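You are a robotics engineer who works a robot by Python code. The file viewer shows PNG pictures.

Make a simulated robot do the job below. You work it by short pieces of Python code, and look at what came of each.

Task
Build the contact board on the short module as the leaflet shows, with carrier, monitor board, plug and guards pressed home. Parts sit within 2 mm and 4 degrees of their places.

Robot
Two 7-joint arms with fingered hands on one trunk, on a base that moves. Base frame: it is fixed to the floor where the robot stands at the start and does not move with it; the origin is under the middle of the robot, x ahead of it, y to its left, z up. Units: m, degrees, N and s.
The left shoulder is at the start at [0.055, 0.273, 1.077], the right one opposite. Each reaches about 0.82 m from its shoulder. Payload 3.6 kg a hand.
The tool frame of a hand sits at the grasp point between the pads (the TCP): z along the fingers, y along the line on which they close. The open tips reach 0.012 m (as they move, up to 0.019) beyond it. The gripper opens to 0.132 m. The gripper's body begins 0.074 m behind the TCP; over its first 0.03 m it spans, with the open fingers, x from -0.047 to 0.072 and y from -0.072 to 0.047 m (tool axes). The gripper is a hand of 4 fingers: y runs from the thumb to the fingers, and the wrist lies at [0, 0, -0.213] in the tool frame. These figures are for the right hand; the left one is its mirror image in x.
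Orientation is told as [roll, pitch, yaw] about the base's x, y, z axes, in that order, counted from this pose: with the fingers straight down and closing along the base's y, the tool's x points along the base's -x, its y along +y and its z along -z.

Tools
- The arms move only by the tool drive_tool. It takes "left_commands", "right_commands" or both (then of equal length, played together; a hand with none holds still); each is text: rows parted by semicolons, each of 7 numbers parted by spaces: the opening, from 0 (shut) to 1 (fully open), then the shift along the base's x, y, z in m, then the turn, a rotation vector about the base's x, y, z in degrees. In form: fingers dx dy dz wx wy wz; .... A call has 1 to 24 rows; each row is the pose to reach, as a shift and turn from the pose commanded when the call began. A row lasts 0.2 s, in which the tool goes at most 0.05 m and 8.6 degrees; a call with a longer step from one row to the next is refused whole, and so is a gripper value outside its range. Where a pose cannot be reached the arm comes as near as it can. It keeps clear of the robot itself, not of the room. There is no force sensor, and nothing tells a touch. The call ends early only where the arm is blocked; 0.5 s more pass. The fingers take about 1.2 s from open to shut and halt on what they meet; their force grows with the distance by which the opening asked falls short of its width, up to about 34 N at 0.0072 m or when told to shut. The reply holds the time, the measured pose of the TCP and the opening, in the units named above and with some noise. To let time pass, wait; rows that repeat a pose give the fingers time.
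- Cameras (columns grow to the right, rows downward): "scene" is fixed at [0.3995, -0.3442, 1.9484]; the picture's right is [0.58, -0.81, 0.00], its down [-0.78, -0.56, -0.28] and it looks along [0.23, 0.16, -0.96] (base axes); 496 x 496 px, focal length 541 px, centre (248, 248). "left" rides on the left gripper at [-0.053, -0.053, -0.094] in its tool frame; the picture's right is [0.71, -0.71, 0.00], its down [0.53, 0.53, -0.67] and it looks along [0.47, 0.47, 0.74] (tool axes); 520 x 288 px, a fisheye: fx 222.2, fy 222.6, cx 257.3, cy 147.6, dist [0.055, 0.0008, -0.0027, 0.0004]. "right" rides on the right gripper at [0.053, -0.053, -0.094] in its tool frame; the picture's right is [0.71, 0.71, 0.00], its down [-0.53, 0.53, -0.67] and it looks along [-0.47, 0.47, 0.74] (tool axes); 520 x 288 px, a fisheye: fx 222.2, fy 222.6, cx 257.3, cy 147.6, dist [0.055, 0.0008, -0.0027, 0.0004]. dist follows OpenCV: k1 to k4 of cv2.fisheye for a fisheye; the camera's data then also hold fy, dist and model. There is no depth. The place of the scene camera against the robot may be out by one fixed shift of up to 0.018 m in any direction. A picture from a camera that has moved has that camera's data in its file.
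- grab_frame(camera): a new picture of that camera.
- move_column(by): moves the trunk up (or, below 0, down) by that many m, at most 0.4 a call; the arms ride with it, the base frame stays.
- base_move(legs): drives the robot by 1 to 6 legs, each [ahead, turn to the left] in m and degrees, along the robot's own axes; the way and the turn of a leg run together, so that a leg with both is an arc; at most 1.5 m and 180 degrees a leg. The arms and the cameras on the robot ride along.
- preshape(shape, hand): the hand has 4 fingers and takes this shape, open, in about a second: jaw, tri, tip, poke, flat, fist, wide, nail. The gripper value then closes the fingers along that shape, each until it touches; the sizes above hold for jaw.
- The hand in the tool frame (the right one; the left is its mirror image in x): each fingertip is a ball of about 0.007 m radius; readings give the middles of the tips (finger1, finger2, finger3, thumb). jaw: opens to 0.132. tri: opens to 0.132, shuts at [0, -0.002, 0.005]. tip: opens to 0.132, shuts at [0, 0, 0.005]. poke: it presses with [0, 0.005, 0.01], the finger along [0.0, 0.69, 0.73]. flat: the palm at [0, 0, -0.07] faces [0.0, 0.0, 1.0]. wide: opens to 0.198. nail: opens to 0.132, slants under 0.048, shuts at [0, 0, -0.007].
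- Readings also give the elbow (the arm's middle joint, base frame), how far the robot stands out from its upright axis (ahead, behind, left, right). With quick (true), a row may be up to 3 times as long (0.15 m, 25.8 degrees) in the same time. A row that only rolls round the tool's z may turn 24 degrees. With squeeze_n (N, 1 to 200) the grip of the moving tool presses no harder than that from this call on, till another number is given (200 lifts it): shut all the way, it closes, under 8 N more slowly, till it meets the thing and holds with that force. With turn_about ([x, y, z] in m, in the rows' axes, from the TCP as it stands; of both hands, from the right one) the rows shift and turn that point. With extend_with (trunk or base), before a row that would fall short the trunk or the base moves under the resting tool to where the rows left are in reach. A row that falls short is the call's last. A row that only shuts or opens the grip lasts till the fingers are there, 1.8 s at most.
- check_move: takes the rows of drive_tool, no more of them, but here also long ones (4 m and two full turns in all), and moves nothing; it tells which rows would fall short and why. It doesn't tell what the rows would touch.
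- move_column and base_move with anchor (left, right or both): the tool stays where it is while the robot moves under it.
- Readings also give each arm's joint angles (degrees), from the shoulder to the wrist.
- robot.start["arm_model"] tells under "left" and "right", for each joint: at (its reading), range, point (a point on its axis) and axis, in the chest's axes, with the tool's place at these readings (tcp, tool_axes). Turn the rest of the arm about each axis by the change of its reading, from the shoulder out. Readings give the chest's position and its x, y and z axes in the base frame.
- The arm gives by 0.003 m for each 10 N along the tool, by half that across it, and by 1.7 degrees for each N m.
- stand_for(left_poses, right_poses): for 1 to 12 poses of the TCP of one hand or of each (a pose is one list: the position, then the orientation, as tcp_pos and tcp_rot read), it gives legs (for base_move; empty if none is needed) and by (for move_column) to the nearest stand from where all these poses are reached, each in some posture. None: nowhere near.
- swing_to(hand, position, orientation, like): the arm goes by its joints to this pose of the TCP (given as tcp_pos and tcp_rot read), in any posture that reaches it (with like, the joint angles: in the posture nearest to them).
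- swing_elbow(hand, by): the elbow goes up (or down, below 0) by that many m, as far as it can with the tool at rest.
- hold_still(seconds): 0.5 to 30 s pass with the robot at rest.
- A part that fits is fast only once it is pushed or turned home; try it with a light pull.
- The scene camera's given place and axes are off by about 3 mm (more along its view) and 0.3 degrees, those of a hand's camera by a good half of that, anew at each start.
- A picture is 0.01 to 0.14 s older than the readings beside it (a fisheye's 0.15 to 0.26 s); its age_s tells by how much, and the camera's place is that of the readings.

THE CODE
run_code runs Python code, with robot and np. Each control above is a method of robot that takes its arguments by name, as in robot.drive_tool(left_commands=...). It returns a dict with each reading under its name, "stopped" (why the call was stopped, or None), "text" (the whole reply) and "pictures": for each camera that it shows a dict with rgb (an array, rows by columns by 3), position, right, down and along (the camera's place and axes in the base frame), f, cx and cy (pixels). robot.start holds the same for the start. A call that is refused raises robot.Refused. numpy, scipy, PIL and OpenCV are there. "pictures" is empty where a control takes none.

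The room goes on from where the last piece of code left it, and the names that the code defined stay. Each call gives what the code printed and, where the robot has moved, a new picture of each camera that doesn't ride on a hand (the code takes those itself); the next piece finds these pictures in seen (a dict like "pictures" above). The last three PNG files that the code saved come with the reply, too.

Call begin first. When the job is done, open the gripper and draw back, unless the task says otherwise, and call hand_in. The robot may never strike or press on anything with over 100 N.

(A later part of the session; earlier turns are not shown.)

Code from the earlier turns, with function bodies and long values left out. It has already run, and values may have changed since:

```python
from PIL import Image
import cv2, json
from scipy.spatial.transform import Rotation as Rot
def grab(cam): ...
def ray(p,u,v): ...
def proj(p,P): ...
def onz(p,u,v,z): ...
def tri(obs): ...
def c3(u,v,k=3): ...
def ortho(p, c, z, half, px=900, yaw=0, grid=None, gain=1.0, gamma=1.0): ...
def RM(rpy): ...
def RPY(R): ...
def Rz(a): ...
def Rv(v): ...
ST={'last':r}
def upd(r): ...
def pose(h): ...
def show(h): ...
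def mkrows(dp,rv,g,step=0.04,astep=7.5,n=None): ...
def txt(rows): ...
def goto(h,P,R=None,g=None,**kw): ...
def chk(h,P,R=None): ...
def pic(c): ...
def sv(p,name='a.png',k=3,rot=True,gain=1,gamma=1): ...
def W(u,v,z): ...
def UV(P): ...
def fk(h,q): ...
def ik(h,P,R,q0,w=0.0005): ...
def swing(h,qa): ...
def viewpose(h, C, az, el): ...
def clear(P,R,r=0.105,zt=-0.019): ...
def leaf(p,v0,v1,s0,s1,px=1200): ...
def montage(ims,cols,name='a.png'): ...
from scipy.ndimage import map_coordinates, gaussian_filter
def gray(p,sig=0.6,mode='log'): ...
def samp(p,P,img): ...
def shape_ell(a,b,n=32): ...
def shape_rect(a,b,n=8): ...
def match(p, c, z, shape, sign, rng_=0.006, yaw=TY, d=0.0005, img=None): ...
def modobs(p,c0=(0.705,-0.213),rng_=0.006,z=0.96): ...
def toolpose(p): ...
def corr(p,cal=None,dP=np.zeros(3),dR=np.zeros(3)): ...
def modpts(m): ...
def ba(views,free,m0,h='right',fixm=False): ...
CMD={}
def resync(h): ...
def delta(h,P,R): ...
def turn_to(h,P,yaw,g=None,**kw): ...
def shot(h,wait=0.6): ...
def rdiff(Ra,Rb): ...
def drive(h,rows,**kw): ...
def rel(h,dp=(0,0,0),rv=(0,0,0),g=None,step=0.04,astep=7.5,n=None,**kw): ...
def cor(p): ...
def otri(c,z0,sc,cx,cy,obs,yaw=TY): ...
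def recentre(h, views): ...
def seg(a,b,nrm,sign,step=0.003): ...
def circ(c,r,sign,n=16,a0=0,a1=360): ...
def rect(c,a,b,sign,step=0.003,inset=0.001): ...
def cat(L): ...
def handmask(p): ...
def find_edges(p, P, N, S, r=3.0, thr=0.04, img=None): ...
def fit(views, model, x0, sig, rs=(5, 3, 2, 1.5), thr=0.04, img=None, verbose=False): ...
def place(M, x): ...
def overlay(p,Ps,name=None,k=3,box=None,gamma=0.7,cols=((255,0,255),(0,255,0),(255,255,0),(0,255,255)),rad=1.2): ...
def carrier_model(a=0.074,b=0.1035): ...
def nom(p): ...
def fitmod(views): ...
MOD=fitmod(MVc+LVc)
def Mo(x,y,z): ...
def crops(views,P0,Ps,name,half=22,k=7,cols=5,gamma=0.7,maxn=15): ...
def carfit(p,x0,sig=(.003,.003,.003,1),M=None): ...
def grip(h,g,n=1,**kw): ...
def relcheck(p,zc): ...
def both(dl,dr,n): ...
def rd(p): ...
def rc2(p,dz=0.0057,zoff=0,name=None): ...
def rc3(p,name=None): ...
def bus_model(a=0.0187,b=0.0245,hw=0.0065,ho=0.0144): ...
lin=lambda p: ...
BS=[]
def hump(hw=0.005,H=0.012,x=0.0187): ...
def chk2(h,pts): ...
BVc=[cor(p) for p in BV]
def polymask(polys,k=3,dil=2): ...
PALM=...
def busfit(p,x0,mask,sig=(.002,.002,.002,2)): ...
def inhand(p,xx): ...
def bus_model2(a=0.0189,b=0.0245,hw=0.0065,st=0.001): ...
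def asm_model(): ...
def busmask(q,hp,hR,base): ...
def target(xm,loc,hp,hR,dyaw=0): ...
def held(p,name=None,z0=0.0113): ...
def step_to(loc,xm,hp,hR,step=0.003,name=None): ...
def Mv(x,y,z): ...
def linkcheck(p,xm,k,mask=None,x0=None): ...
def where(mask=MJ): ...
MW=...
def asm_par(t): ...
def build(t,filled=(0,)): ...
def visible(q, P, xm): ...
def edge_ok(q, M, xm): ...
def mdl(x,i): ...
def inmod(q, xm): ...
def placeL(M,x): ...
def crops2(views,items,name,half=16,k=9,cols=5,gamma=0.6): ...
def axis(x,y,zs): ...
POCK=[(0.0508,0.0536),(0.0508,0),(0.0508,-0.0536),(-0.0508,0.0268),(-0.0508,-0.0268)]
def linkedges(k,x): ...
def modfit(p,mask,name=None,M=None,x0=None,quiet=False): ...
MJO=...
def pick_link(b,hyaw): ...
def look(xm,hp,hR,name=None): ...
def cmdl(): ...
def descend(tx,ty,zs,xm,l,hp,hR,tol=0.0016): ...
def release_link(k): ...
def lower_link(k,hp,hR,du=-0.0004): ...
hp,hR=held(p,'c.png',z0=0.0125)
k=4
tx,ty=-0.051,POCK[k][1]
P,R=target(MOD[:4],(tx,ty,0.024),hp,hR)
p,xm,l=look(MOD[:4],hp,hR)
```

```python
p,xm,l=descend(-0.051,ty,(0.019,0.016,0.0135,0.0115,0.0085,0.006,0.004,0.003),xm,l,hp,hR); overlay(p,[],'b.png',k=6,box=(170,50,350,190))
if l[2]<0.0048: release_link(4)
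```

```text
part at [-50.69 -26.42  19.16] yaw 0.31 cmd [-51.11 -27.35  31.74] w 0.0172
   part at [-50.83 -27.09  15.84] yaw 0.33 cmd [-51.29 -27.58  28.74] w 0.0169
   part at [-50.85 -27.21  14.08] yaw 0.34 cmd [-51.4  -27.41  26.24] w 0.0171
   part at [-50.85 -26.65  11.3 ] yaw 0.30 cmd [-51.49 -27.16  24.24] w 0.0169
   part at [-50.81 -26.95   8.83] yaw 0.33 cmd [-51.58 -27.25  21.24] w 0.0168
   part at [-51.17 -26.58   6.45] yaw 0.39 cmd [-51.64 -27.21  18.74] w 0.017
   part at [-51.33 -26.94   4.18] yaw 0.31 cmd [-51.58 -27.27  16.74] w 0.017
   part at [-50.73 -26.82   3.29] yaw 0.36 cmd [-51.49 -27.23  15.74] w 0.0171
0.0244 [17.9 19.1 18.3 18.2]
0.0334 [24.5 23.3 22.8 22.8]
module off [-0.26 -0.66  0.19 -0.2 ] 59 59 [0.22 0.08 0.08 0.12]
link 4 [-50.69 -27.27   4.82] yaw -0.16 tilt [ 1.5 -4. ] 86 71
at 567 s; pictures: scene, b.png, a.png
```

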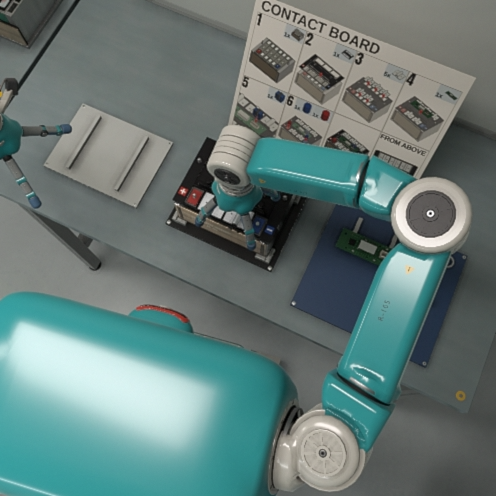

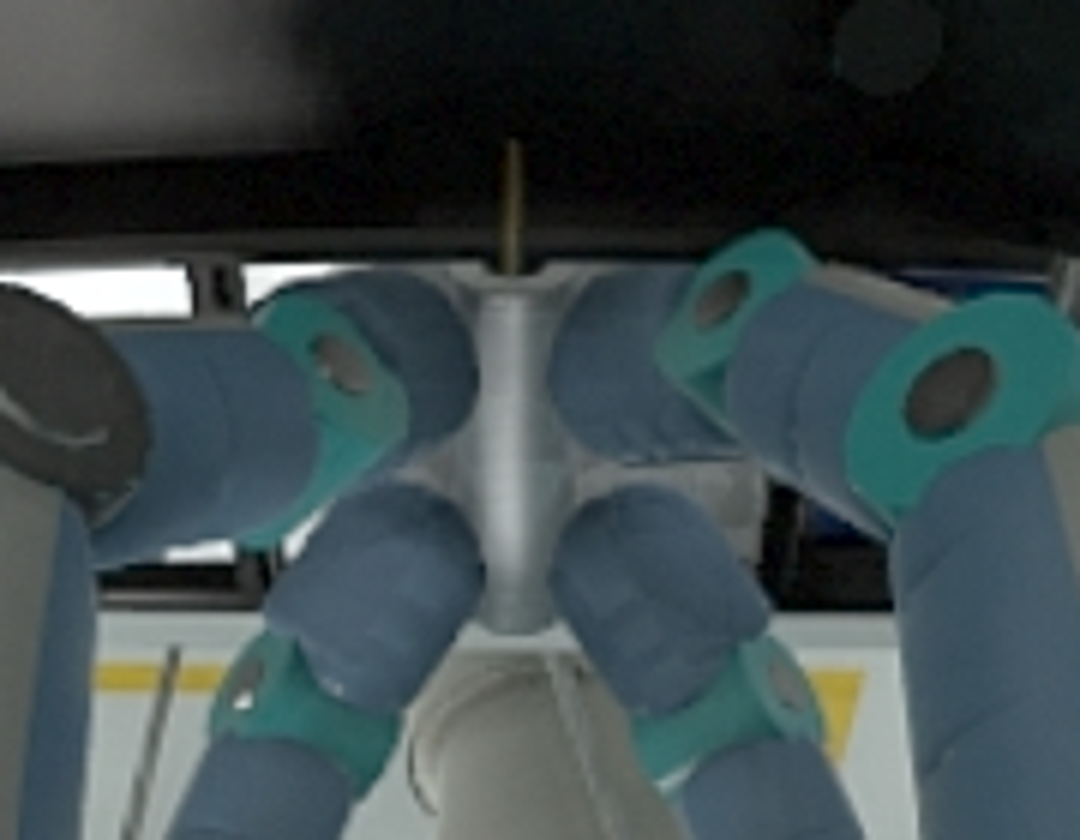

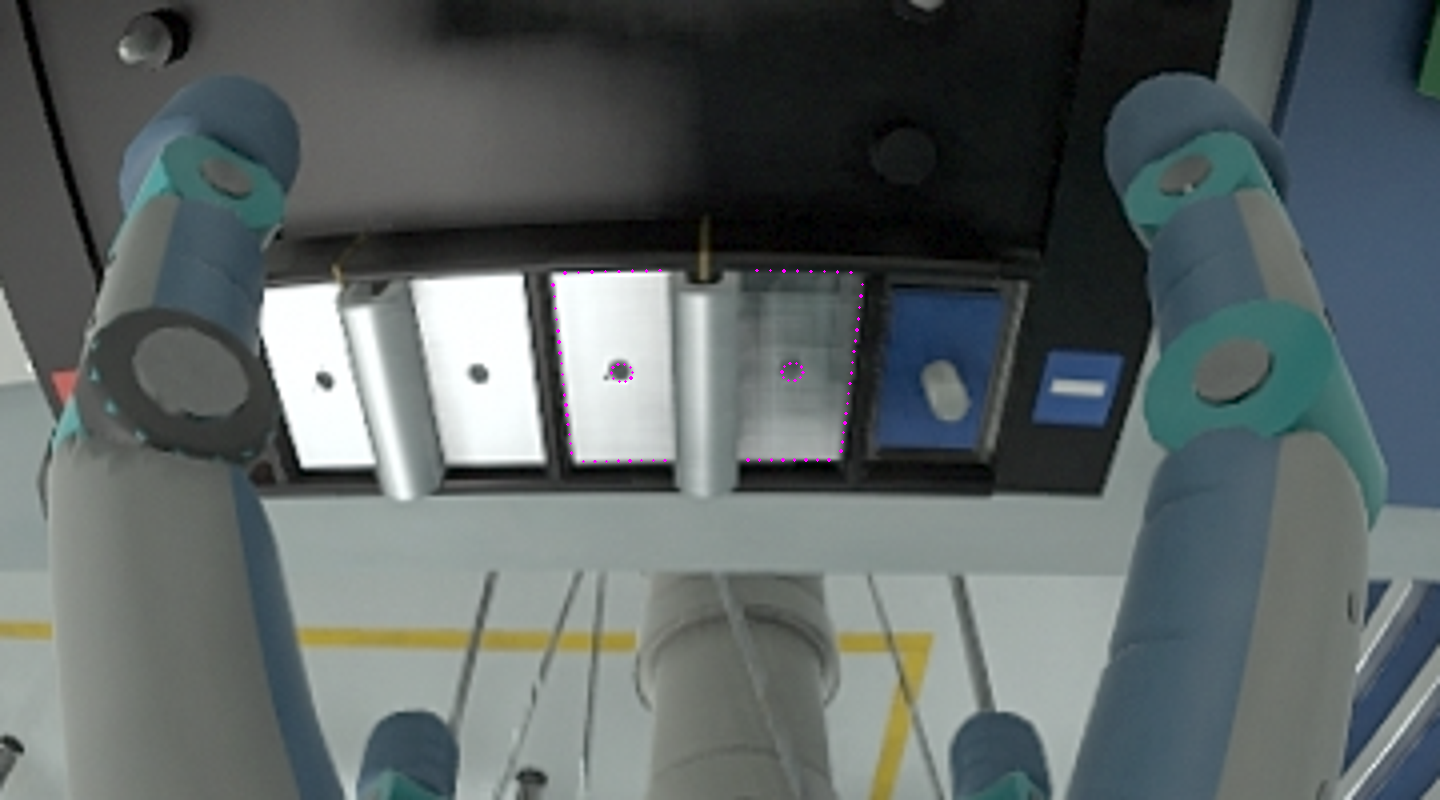

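```python
rel('right',(0,0,0.03))
def rcN(c,a_,b_,s,n1,n2):
    x_,y_,z_=c; t1=np.linspace(-.88,.88,n1); t2=np.linspace(-.88,.88,n2); o1=np.ones(n1); o2=np.ones(n2)
    P=np.r_[np.c_[a_*o2,b_*t2],np.c_[-a_*o2,b_*t2],np.c_[a_*t1,b_*o1],np.c_[a_*t1,-b_*o1]]
    N=np.r_[np.c_[o2,0*o2],np.c_[-o2,0*o2],np.c_[0*o1,o1],np.c_[0*o1,-o1]]
    return np.c_[P+[x_,y_],np.full(len(P),z_)],np.c_[N,np.zeros(len(P))],np.full(len(P),float(s))
def green(p):
    if 'gr' not in p:
        a=p['rgb'].astype(float); p['gr']=gaussian_filter((a[...,1]-a[...,2])/(a.sum(2)+30)*3,0.5)
    return p['gr']
def bpar(t):
    hx,hy,hr,cx_,cy_,ca,cb,cz,sx,sy,sa,sb,sz,kx,ky,ka,kz=t
    return cat([circ((hx,hy,0),hr,-1,12),circ((hx,-hy,0),hr,-1,12),rcN((cx_,cy_,cz),ca,cb,1,8,14),rcN((sx,sy,sz),sa,sb,1,6,10),rcN((kx,ky,kz),ka,ka,-1,6,6)])
TB0=np.array([0.0117,0.0553,0.0026,0,0.0052,0.0085,0.0166,0.011,0,-0.0363,0.0068,0.0124,0.009,0,0.037,0.007,0.0015])
vs=[BVc[i] for i in range(6)]
for q in vs: q['mask']=MW
def mdl(x,i): return place(bpar(x[:17]),x[17+4*i:21+4*i])
x0=np.r_[TB0,np.tile([0.7303,-0.4972,0.8815,9.7],len(vs))]
xx,inf=fit(vs,mdl,x0,np.r_[0,.001,.0005,[.001]*14,np.tile([.001,.001,.001,.3],len(vs))],rs=(4,3,2,1.5))
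TB=xx[:17]; print(TB*1000,inf['n'],inf['inl']); BX=xx[17:].reshape(-1,4); print(BX,BX.mean(0))
BL=[inmod(q,x_) for q,x_ in zip(vs,BX)]
xo,inf=fit(BL,lambda x,i:rcN((x[0],x[1],x[4]),x[2],x[3],1,12,30),[0,0,0.022,0.064,0],[.001]*4+[0],img=green,thr=0.03,rs=(3,2,1.5)); print(xo*1000,inf['n'],inf['inl'])
ims=[]
for q in BL[1:5]:
    u,v=proj(q,np.zeros(3)); ims.append(overlay(q,[bpar(TB)[0],rcN((xo[0],xo[1],0),xo[2],xo[3],1,12,30)[0]],None,4,(int(u)-95,0,int(u)+95,160)))
montage(ims,2,'a.png')
```

```text
[ 11.7     55.5549   2.2804  -0.1833   4.7507   8.7104  16.672   10.8031  -0.2038 -35.6644   6.6381  12.0737  10.6031  -0.0767  36.4414   7.1203   0.9505] 691 669
[[ 0.7301 -0.4975  0.8814  9.7511]
 [ 0.7305 -0.4964  0.882   9.8199]
 [ 0.7299 -0.4969  0.8815  9.6793]
 [ 0.7301 -0.4972  0.8809  9.7378]
 [ 0.7303 -0.4977  0.8815  9.8302]
 [ 0.7301 -0.498   0.8806  9.6958]] [ 0.7302 -0.4973  0.8813  9.7523]
[-0.0409 -0.3347 22.3299 64.3554  0.    ] 441 374
at 567 s; pictures: scene, a.png
```

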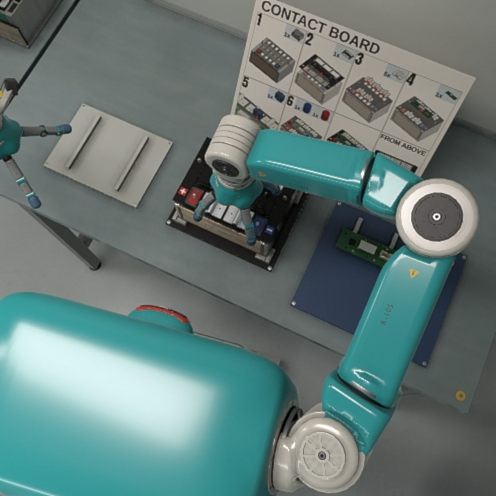

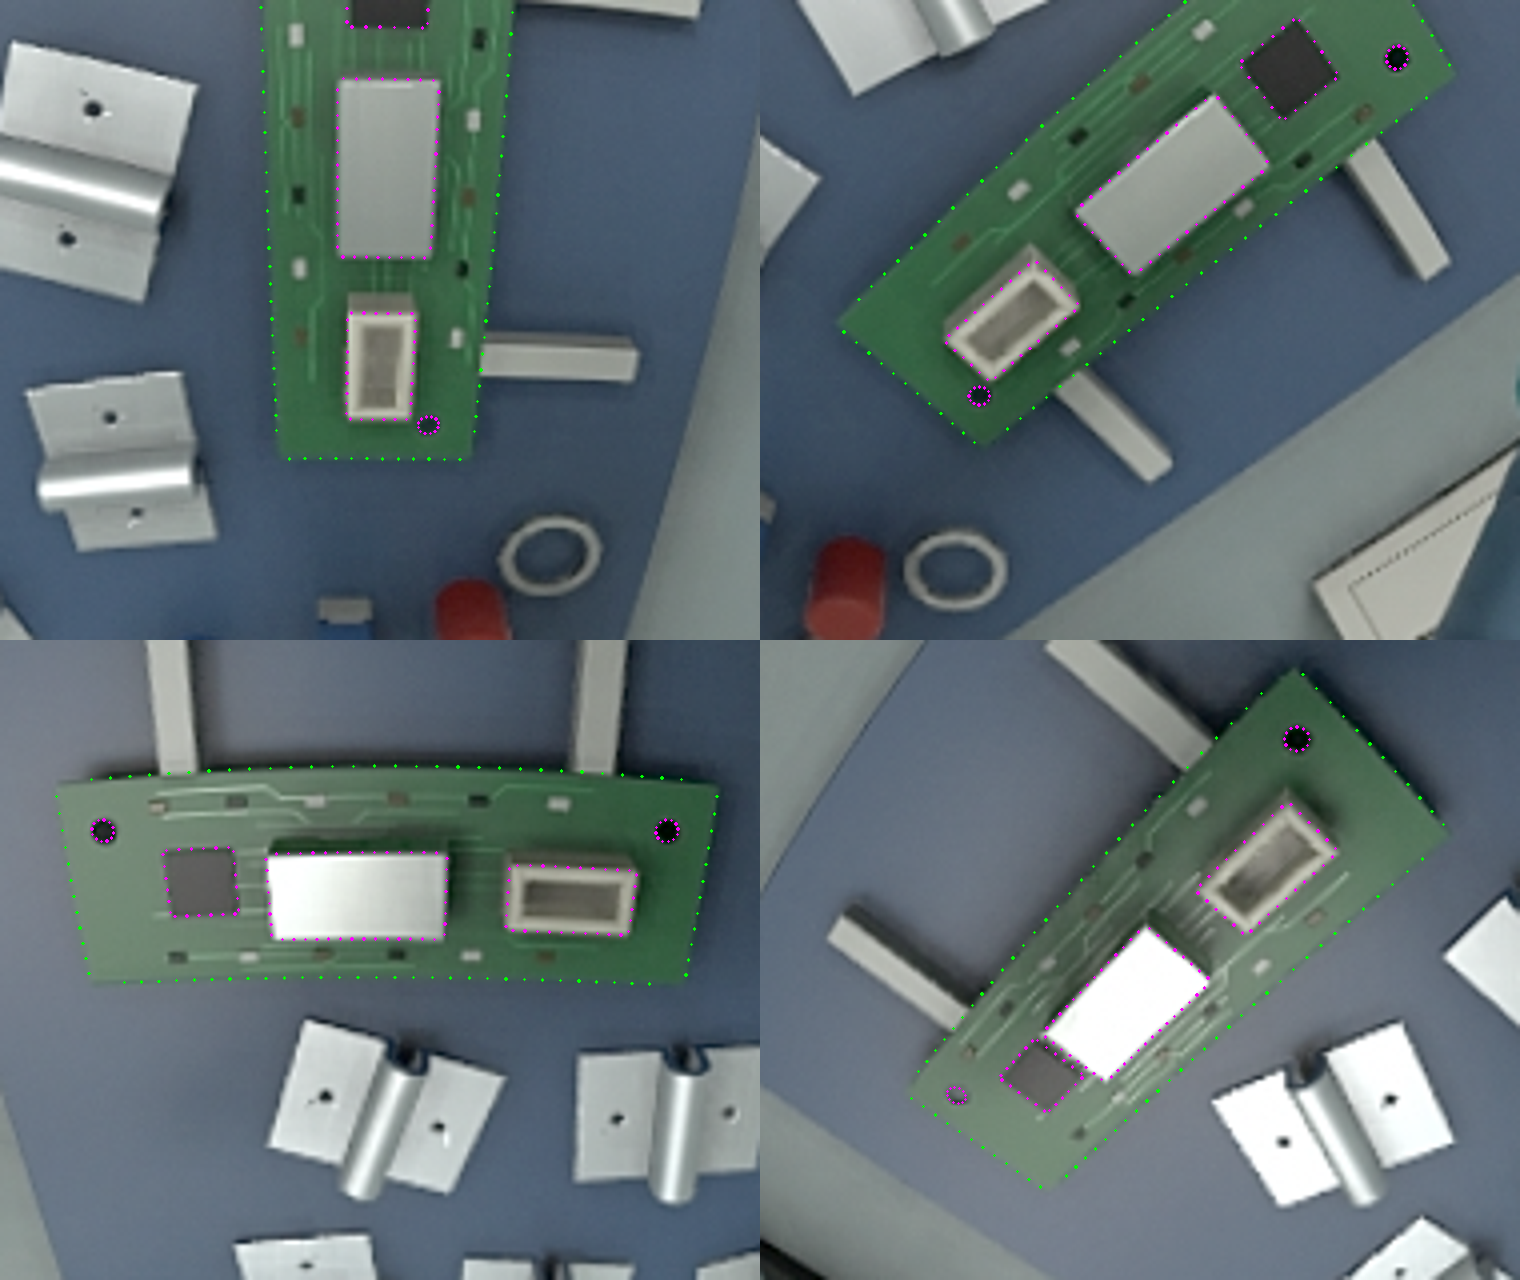

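```python
TB[[0,3,8,13]]+=0.00017
BRD=bpar(TB); BOUT=rcN((0,0,0),0.0223,0.0644,1,14,40)
B0_=BX.mean(0); 
def brdfit(p,x0,mask,sig=(.002,.002,.002,1),name=None,box=(110,0,410,200)):
    q=nom(p); q['mask']=mask; q2=dict(q); q2['useg']=True
    xx,inf=fit([q,q2],lambda x,i:place((BRD,BOUT)[i],x),x0,sig,img=lambda v:green(v)*1.5 if v.get('useg') else gray(v,0.5),thr=0.05,rs=(4,3,2,1.5))
    if name:
        P=[place(M,xx)[0][inf['E'][i][2]] for i,M in enumerate((BRD,BOUT))]; overlay(q,P,name,k=5,box=box)
    return xx,inf
def Bo(x,a,b,c): return W(*x[:3])+Rz(x[3])@np.array([a,b,c])
grip('right',0.30,1,squeeze_n=12)
turn_to('right',Bo(B0_,0,0.00475,0.15),B0_[3]+135)
goto('right',Bo(B0_,0,0.00475,0.035),step=0.03)
p=shot('right'); xb,inf=brdfit(p,B0_,MJO,name='a.png'); print(xb,inf['n'],inf['inl'])
goto('right',Bo(xb,0,0.00475,0.0132),[0,0,xb[3]+135],step=0.005)
p=shot('right'); xb,inf=brdfit(p,xb,MJO,name='b.png'); print(xb,inf['n'],inf['inl'],inhand(p,xb)[0]*1000, Rz(xb[3]).T@(p['cP']-W(*xb[:3]))*1000)
```

```text
[ 0.7312 -0.4974  0.8803  9.9145] 115 68
[ 0.7318 -0.4973  0.8812  9.4282] 79 54 [ 3.8284  2.8577 12.22  ] [-0.6825  4.6838 12.2371]
at 576 s; pictures: scene, a.png, b.png
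```

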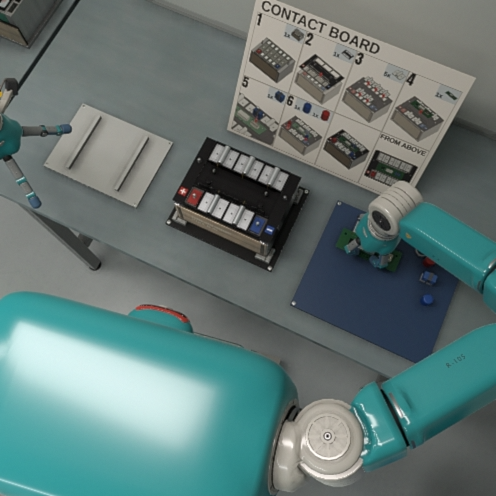

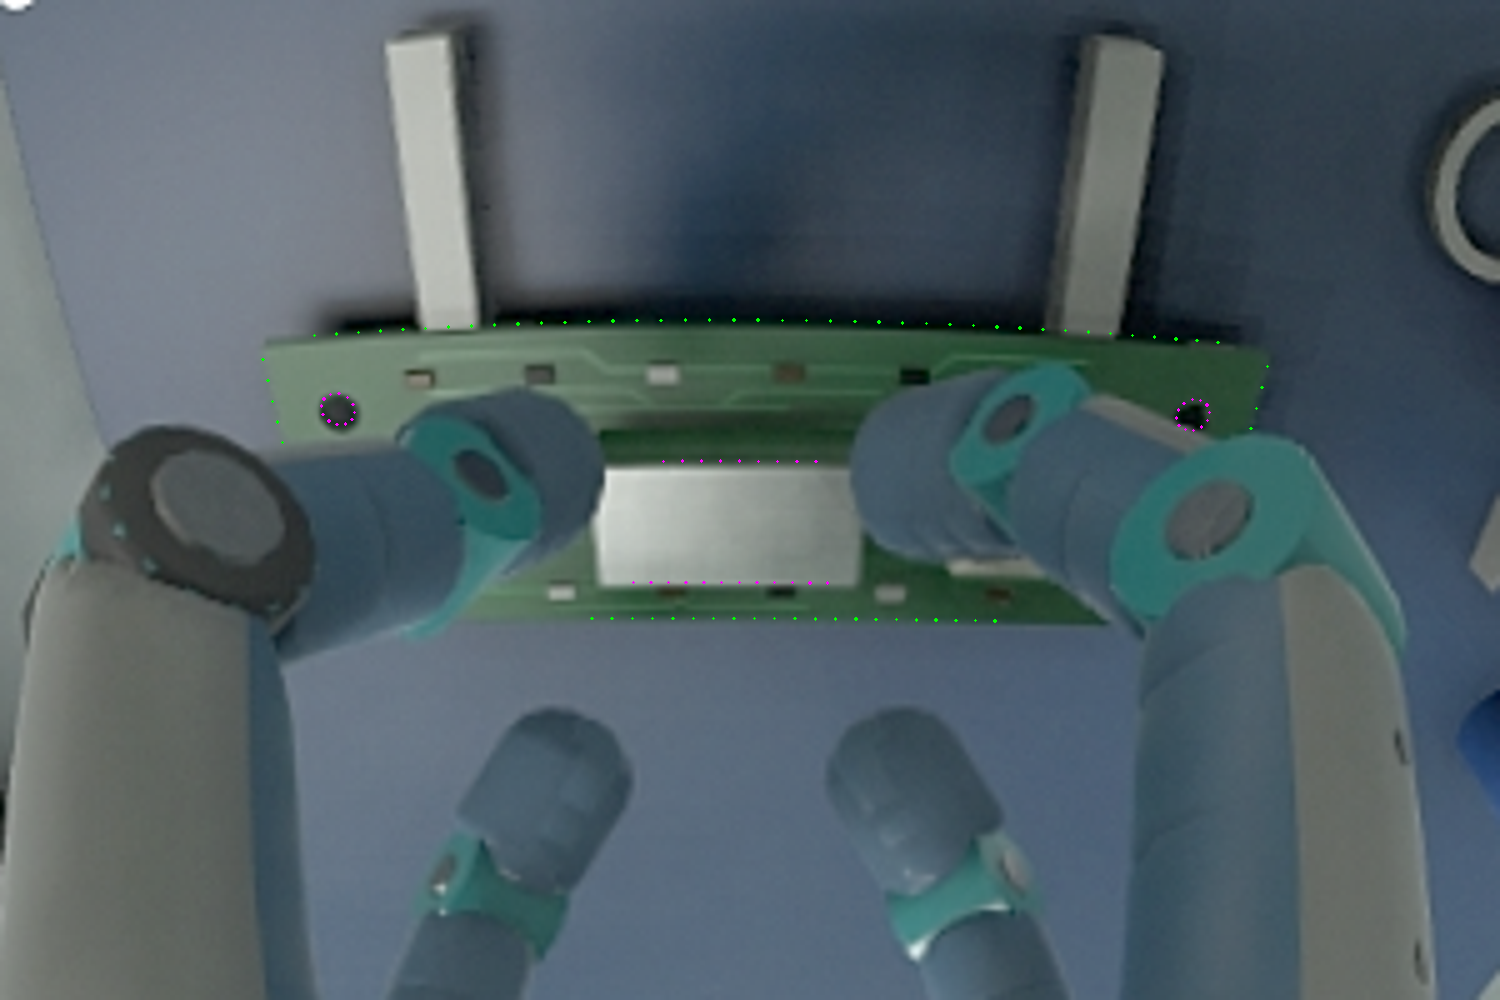

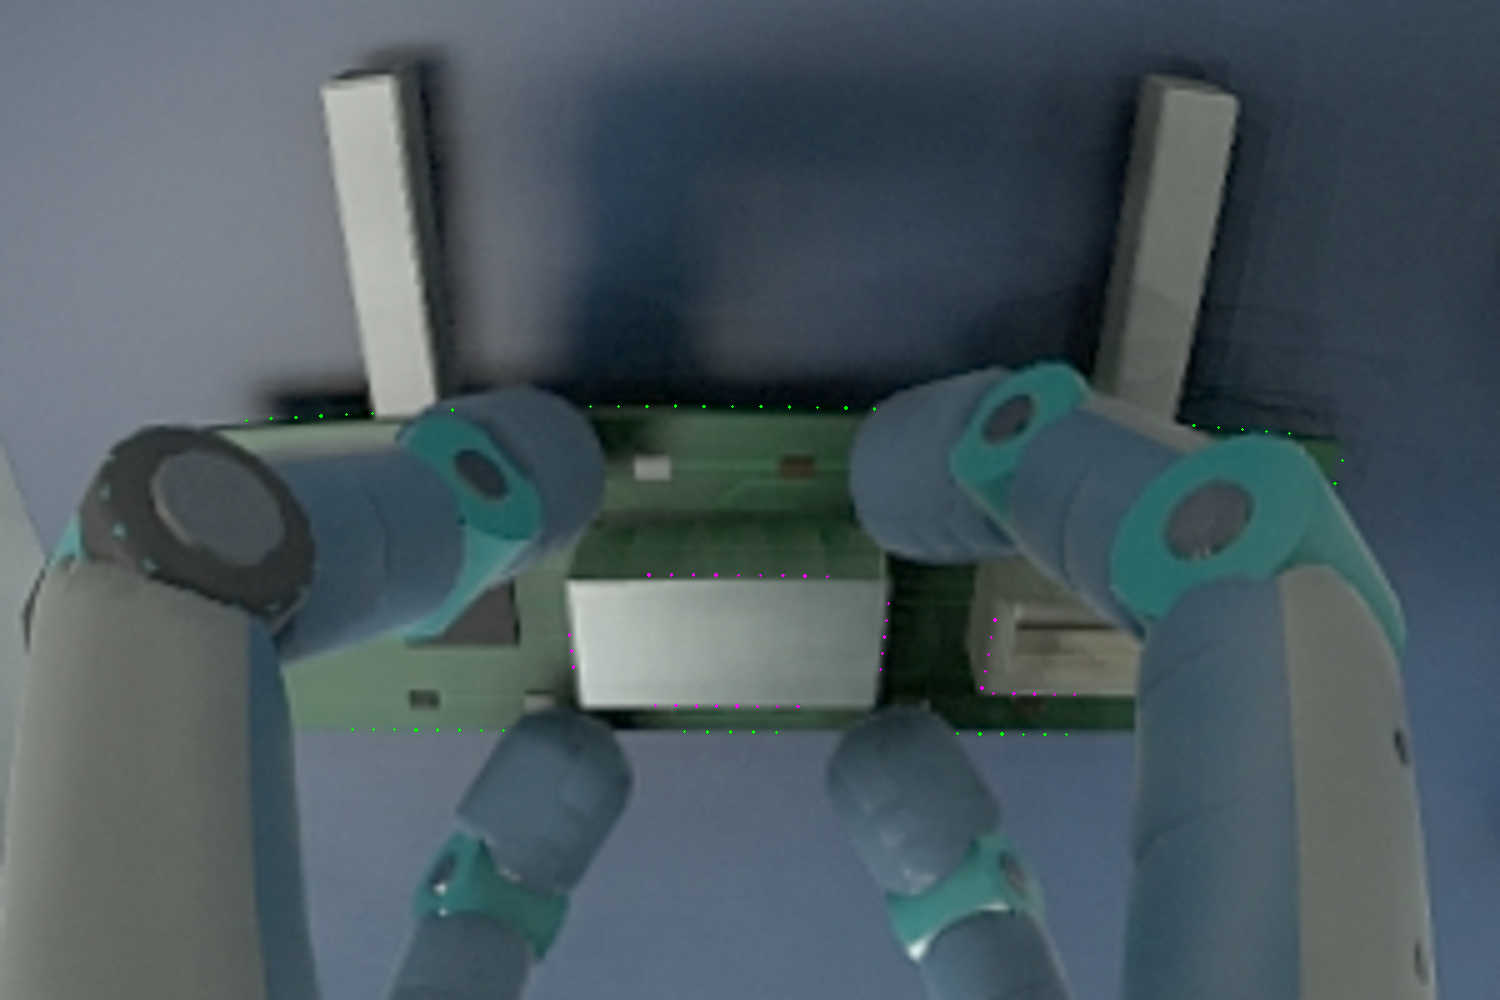

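```python
def bout(q,x):
    M=rcN((0,0,0),0.0221,0.0641,1,14,40); c=Rz(x[3]).T@(q['position']-W(*x[:3]))
    P=M[0].copy(); P[((c-P)*M[1]).sum(1)>0,2]=-0.0016; return P,M[1],M[2]
def brdfit(p,x0,mask,sig=(.002,.002,.002,1),name=None,box=(110,0,410,200)):
    q=nom(p); q['mask']=mask; q2=dict(q); q2['useg']=True; BO=bout(q,x0)
    xx,inf=fit([q,q2],lambda x,i:place((BRD,BO)[i],x),x0,sig,img=lambda v:green(v)*1.5 if v.get('useg') else gray(v,0.5),thr=0.05,rs=(4,3,2,1.5))
    if name:
        P=[place(M,xx)[0][inf['E'][i][2]] for i,M in enumerate((BRD,BO))]; overlay(q,P,name,k=5,box=box)
    return xx,inf
xb,inf=brdfit(p,xb,MJO); l=Rz(xb[3]).T@(p['cP']-W(*xb[:3])); print(xb,inf['n'],inf['inl'],l*1000)
rel('right',Rz(xb[3])@(np.array([0,0.00475,0.0131])-l))
upd(robot.hold_still(seconds=0.5)); grip('right',0.0,1,squeeze_n=10); upd(robot.hold_still(seconds=0.5))
print(ST['last']['right_grip_width'],ST['last']['right_fingertips'])
rel('right',(0,0,0.012),step=0.004)
p=shot('right'); print(ST['last']['right_grip_width'])
xb,inf=brdfit(p,[*(UV(p['cP'])+[0,-0.00475,-0.0125]),9.7,0,0],MJO,(.002,.002,.002,1,1,1),name='a.png'); print(xb,inf['n'],inf['inl'],inf['sd'],Rz(xb[3]).T@(p['cP']-W(*xb[:3]))*1000)
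```

```text
[ 0.731  -0.4974  0.8804  9.5668] 79 65 [ 0.098   4.8169 13.0173]
0.025 [[0.0185, -0.0001, 0.0049], [-0.0005, 0.0194, 0.0048], [-0.0189, 0.0, 0.0051], [0.0001, -0.0173, 0.0053]]
0.025
[ 0.7314 -0.4971  0.8929  9.993  -0.1049 -2.9672] 92 83 [0.0002 0.0001 0.0002 0.2069 0.2604 0.2329] [-0.3401  4.3792 12.6329]
at 580 s; pictures: scene, a.png
```

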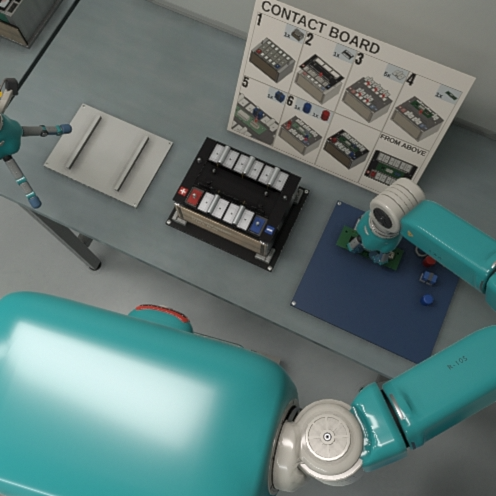

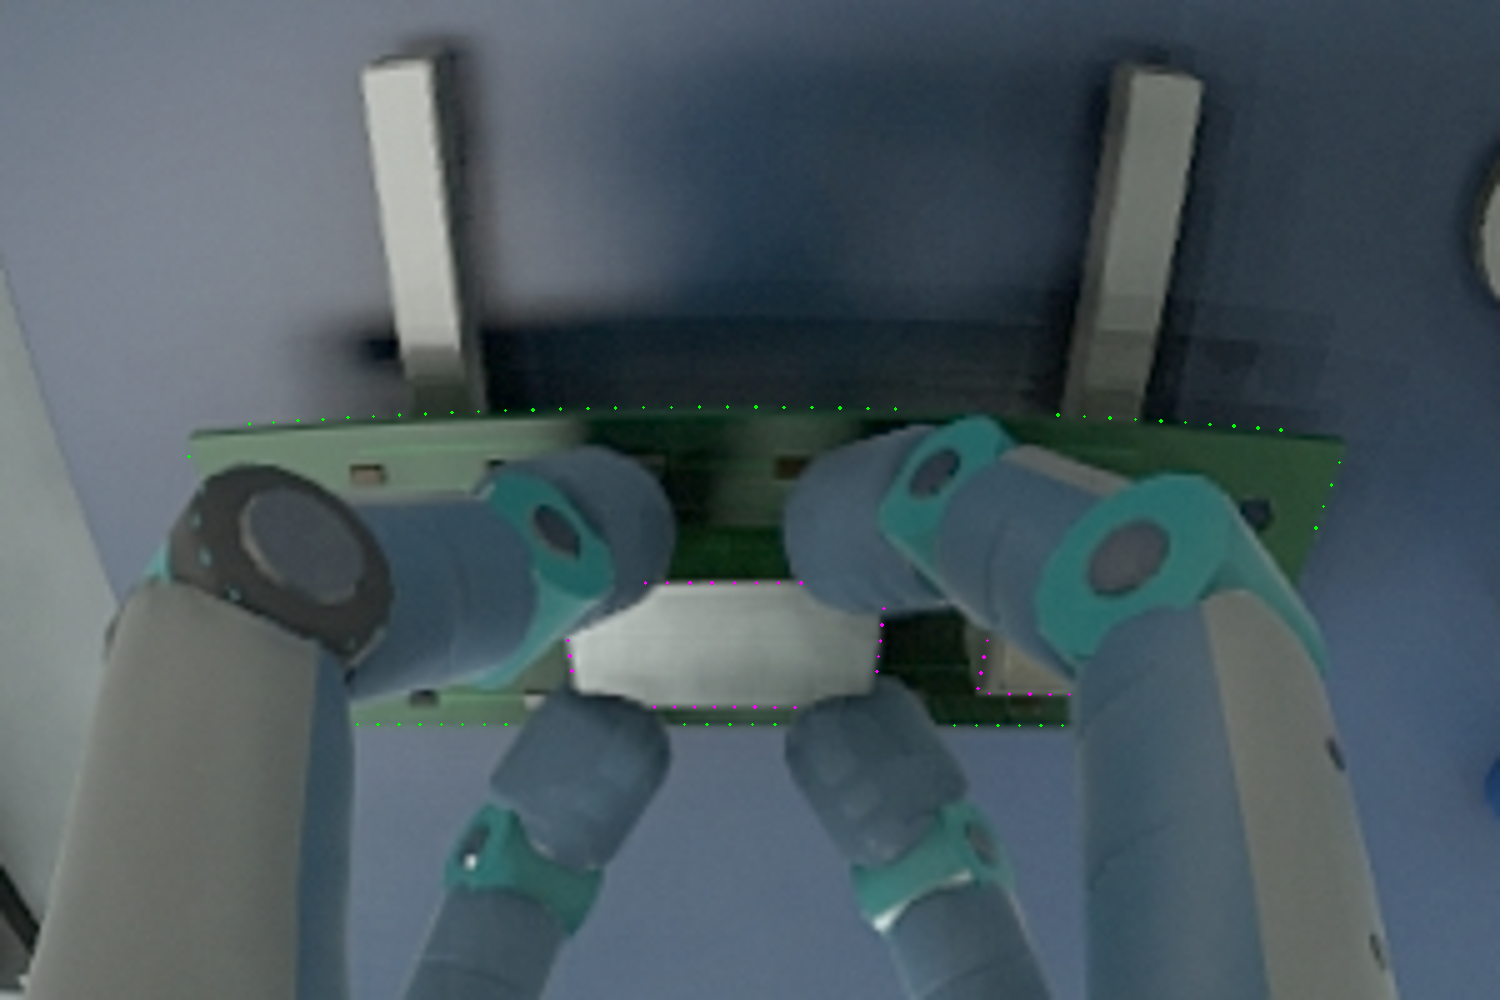

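```python
MJB=polymask([PALM]+[[(110*3+x*0.6,y*0.6) for x,y in P_] for P_ in (
 [(20,1000),(110,640),(170,520),(225,462),(290,465),(355,498),(480,488),(520,465),(590,445),(650,470),(678,520),(665,570),(600,625),(500,685),(355,700),(355,780),(330,1200),(20,1200)],
 [(780,520),(810,460),(900,425),(970,415),(1020,445),(1140,480),(1210,475),(1260,540),(1330,660),(1400,1000),(1420,1200),(1090,1200),(1070,680),(960,605),(860,615),(800,580)],
 [(490,780),(550,695),(620,685),(670,730),(660,785),(605,870),(555,1000),(520,1250),(350,1250),(440,870)],
 [(785,730),(830,685),(900,685),(965,780),(1015,870),(1100,1250),(930,1250),(850,870),(795,785)])],dil=1)
def brdheld(p,name=None):
    x0=[*(UV(p['cP'])+[0.0003,-0.0045,-0.0126]),RPY(p['cR'])[2]-135+0.3,0,-2]
    xb,inf=brdfit(p,x0,MJB,(.002,.002,.002,1,1,2),name=name); hp,hR=inhand(p,xb); print('board',xb,inf['n'],inf['inl'],'hp',hp*1000,'rot',Rot.from_matrix(RM([0,0,135])@hR).as_rotvec(degrees=True)); return hp,hR
hp,hR=brdheld(p)
goto('right',[*CMD['right'][0][:2],1.02],step=0.025)
def target6(xm,loc,hp,hR):
    Rt=Rz(xm[3])@hR.T; return W(*xm[:3])+Rz(xm[3])@np.array(loc)-Rt@hp,Rt
P,R=target6(MOD[:4],(0,0,0.045),hp,hR); print(RPY(R)); goto('right',P,R,step=0.03)
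P,R=target6(MOD[:4],(0,0,0.028),hp,hR); goto('right',P,R,step=0.006)
pr=shot('right'); hp2,hR2=brdheld(pr,'a.png')
P,R=viewpose('left',Mo(0.012,0.235,0.125),-80.3,42); print(UV(P),RPY(R),clear(P,R))
turn_to('left',W(0.70,0.06,1.07),144.7); chk2('left',[(P,R)]); goto('left',P,R,step=0.02)
pl=shot('left'); sv(pl,'b.png',gamma=0.7)
```

```text
board [ 0.7312 -0.4971  0.8926 10.0996 -0.4668 -2.5882] 97 87 hp [ 3.2669  3.0281 12.9077] rot [-0.6445 -2.7753  0.0875]
[  1.5094  -2.4167 144.5418]
board [ 0.708  -0.2121  0.9932 10.3353 -0.2851 -1.1508] 94 73 hp [ 4.4666  1.6528 11.179 ] rot [-1.4418 -4.0313  0.4602]
[ 0.7199 -0.0618  1.0029] [  4.2504   4.2388 144.8574] leaflet 0.104 zmin 1.007
every row is in reach
at 591 s; pictures: scene, a.png, b.png
```

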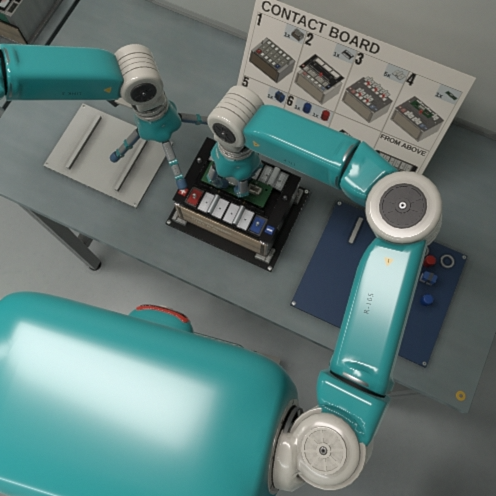

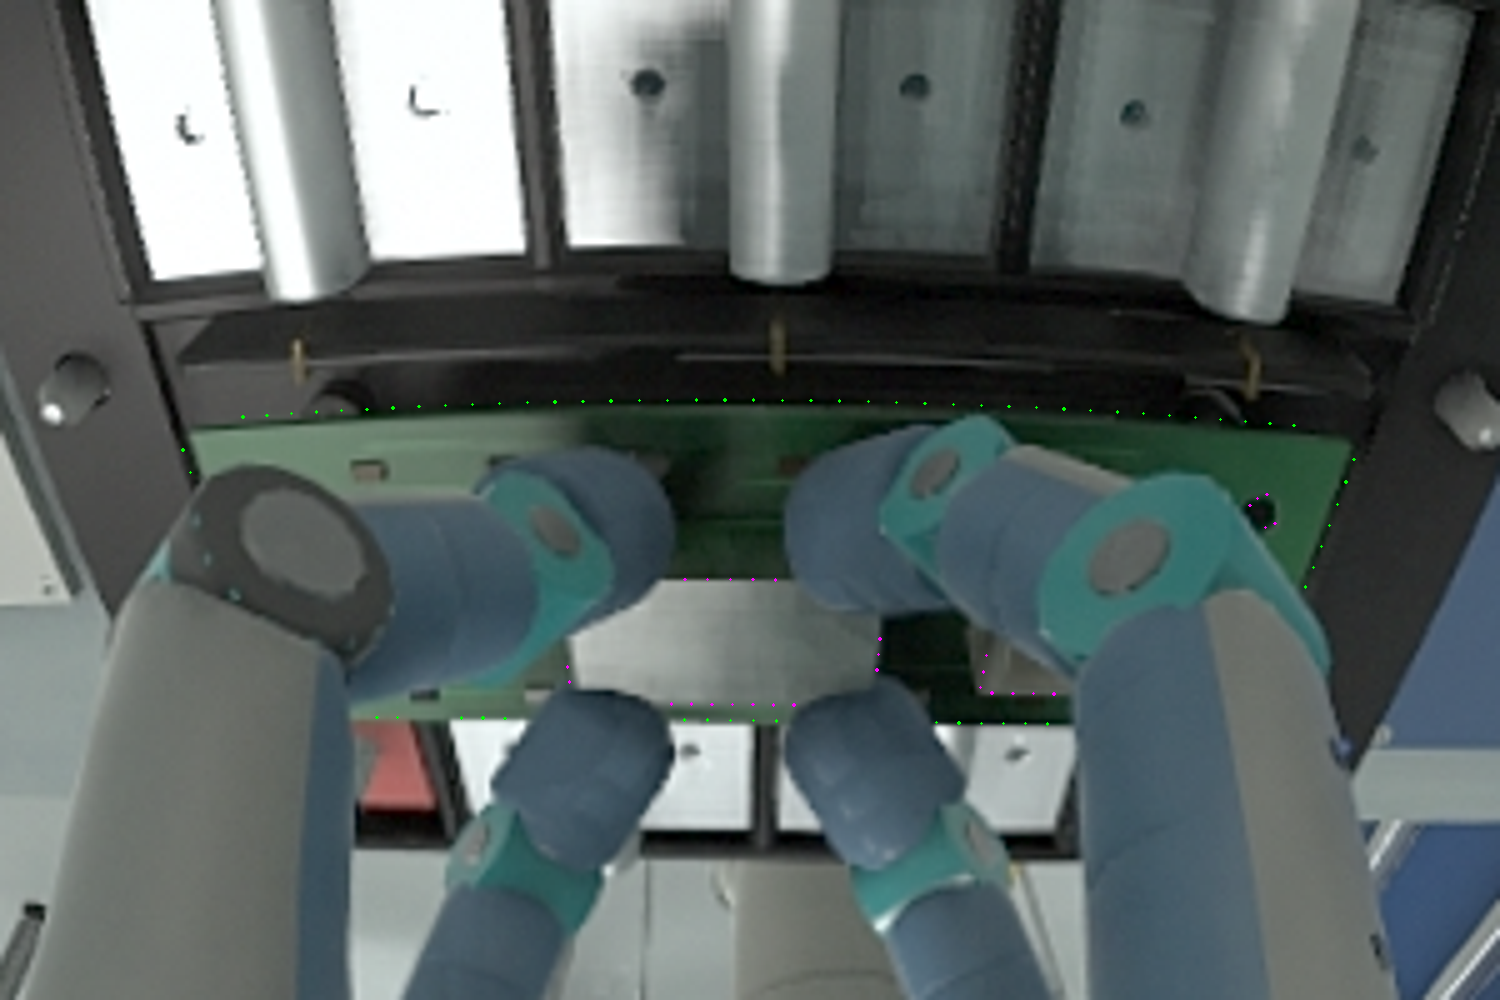

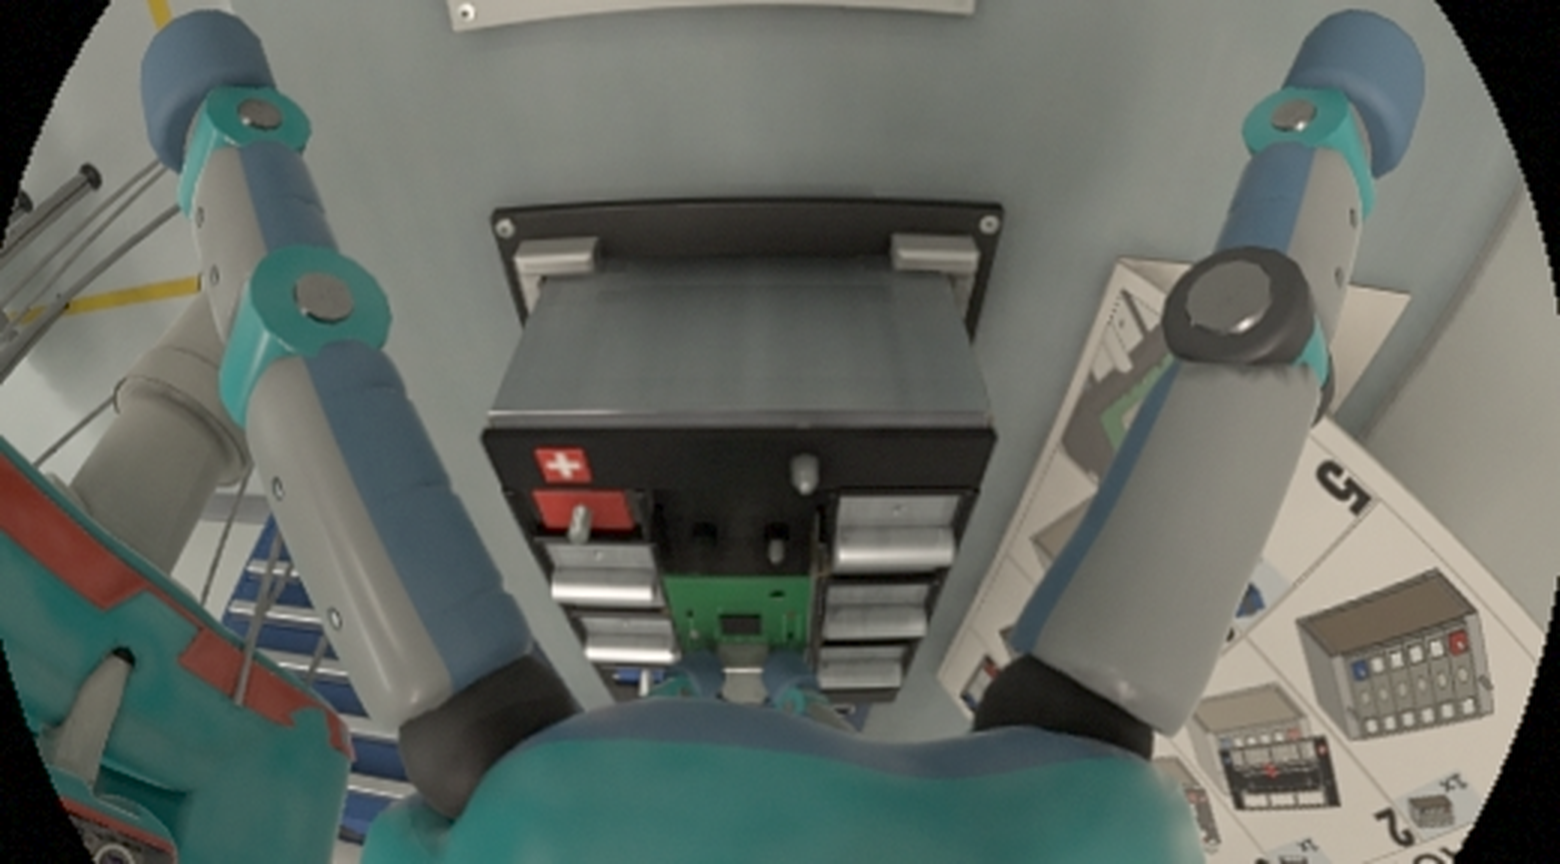

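```python
def green(p):
    if 'gr2' not in p:
        a=p['rgb'].astype(float); p['gr2']=gaussian_filter((a[...,1]-(a[...,0]+a[...,2])/2)/100,0.5)
    return p['gr2']
MWL=polymask([[(360,864),(400,740),(480,660),(560,700),(720,695),(900,740),(1000,670),(1160,740),(1210,864)],[(140,10),(270,10),(315,130),(395,300),(540,650),(400,740),(220,400),(180,180)],[(1240,130),(1290,10),(1430,10),(1420,170),(1340,400),(1190,740),(1010,640),(1160,340)]])
def board_mask(q,xb,base):
    P=place((np.array([[a*0.024,b*0.066,z] for a in (1,-1) for b in np.linspace(-1,1,7) for z in (0,-0.002)]),np.zeros((1,3)),None),xb)[0]
    m=base.astype(np.uint8).copy(); cv2.fillConvexPoly(m,cv2.convexHull(np.round(proj(q,P)).astype(np.int32)),1); return m>0
def boutL(q,x):
    M=rcN((0,0,0),0.0221,0.0641,1,14,40); c=q['position']-x[:3]
    P=M[0].copy(); P[((c-P)*M[1]).sum(1)>0,2]=-0.0006; return P,M[1],M[2]
def both_board(pr,pl,x0,name=None,sig=(.002,.002,.002,1,1,2)):
    vs=[];Ms=[]
    for p,mk in ((pr,MJB),(pl,MWL)):
        q=nom(p); xw=np.r_[UV(Mo(*x0[:3])),MOD[3]]
        xm=modfit(p,board_mask(q,xw,mk),quiet=False); q['mask']=mk; ql=inmod(q,xm); q2=dict(ql); q2['useg']=True
        BO=boutL(ql,x0)
        if p['h']=='left':
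            k=BO[0][:,1]>0.02; BO=tuple(m[k] for m in BO); k=BRD[0][:,1]>0.025; B1=tuple(m[k] for m in BRD)
        else: B1=BRD
        vs+=[ql,q2]; Ms+=[B1,BO]
    xx,inf=fit(vs,lambda x,i:placeL(Ms[i],x),x0,sig,img=lambda v:green(v) if v.get('useg') else gray(v,0.5),thr=0.05,rs=(3,2,1.5))
    print('board in module',np.round(xx*[1e3,1e3,1e3,1,1,1],2),inf['n'],inf['inl'],np.round(inf['sd']*[1e3,1e3,1e3,1,1,1],2))
    if name:
        pins=np.array([[0.0119,s*0.0555,0.0155] for s in (1,-1)])
        a=overlay(vs[0],[placeL(Ms[i],xx)[0][inf['E'][i][2]] for i in (0,1)],None,k=5,box=(110,60,410,170))
        b=overlay(vs[2],[placeL(Ms[i],xx)[0][inf['E'][i][2]] for i in (2,3)]+[pins],None,k=8,box=(160,135,347,235))
        montage([a,b],1,name)
    return xx
xl_=both_board(pr,pl,np.array([0,0,0.028,0,0,0]),'a.png')
```

```text
module off [-0.01 -0.86  0.47 -0.01] 60 60 [2.   0.05 0.04 0.07]
module off [ 1.11 -0.36 -1.93  0.08] 62 62 [0.12 0.25 0.13 0.07]
board in module [ 0.58  1.15 27.87  0.6  -0.55  0.18] 153 140 [0.08 0.1  0.11 0.09 0.1  0.22]
at 591 s; pictures: a.png
```

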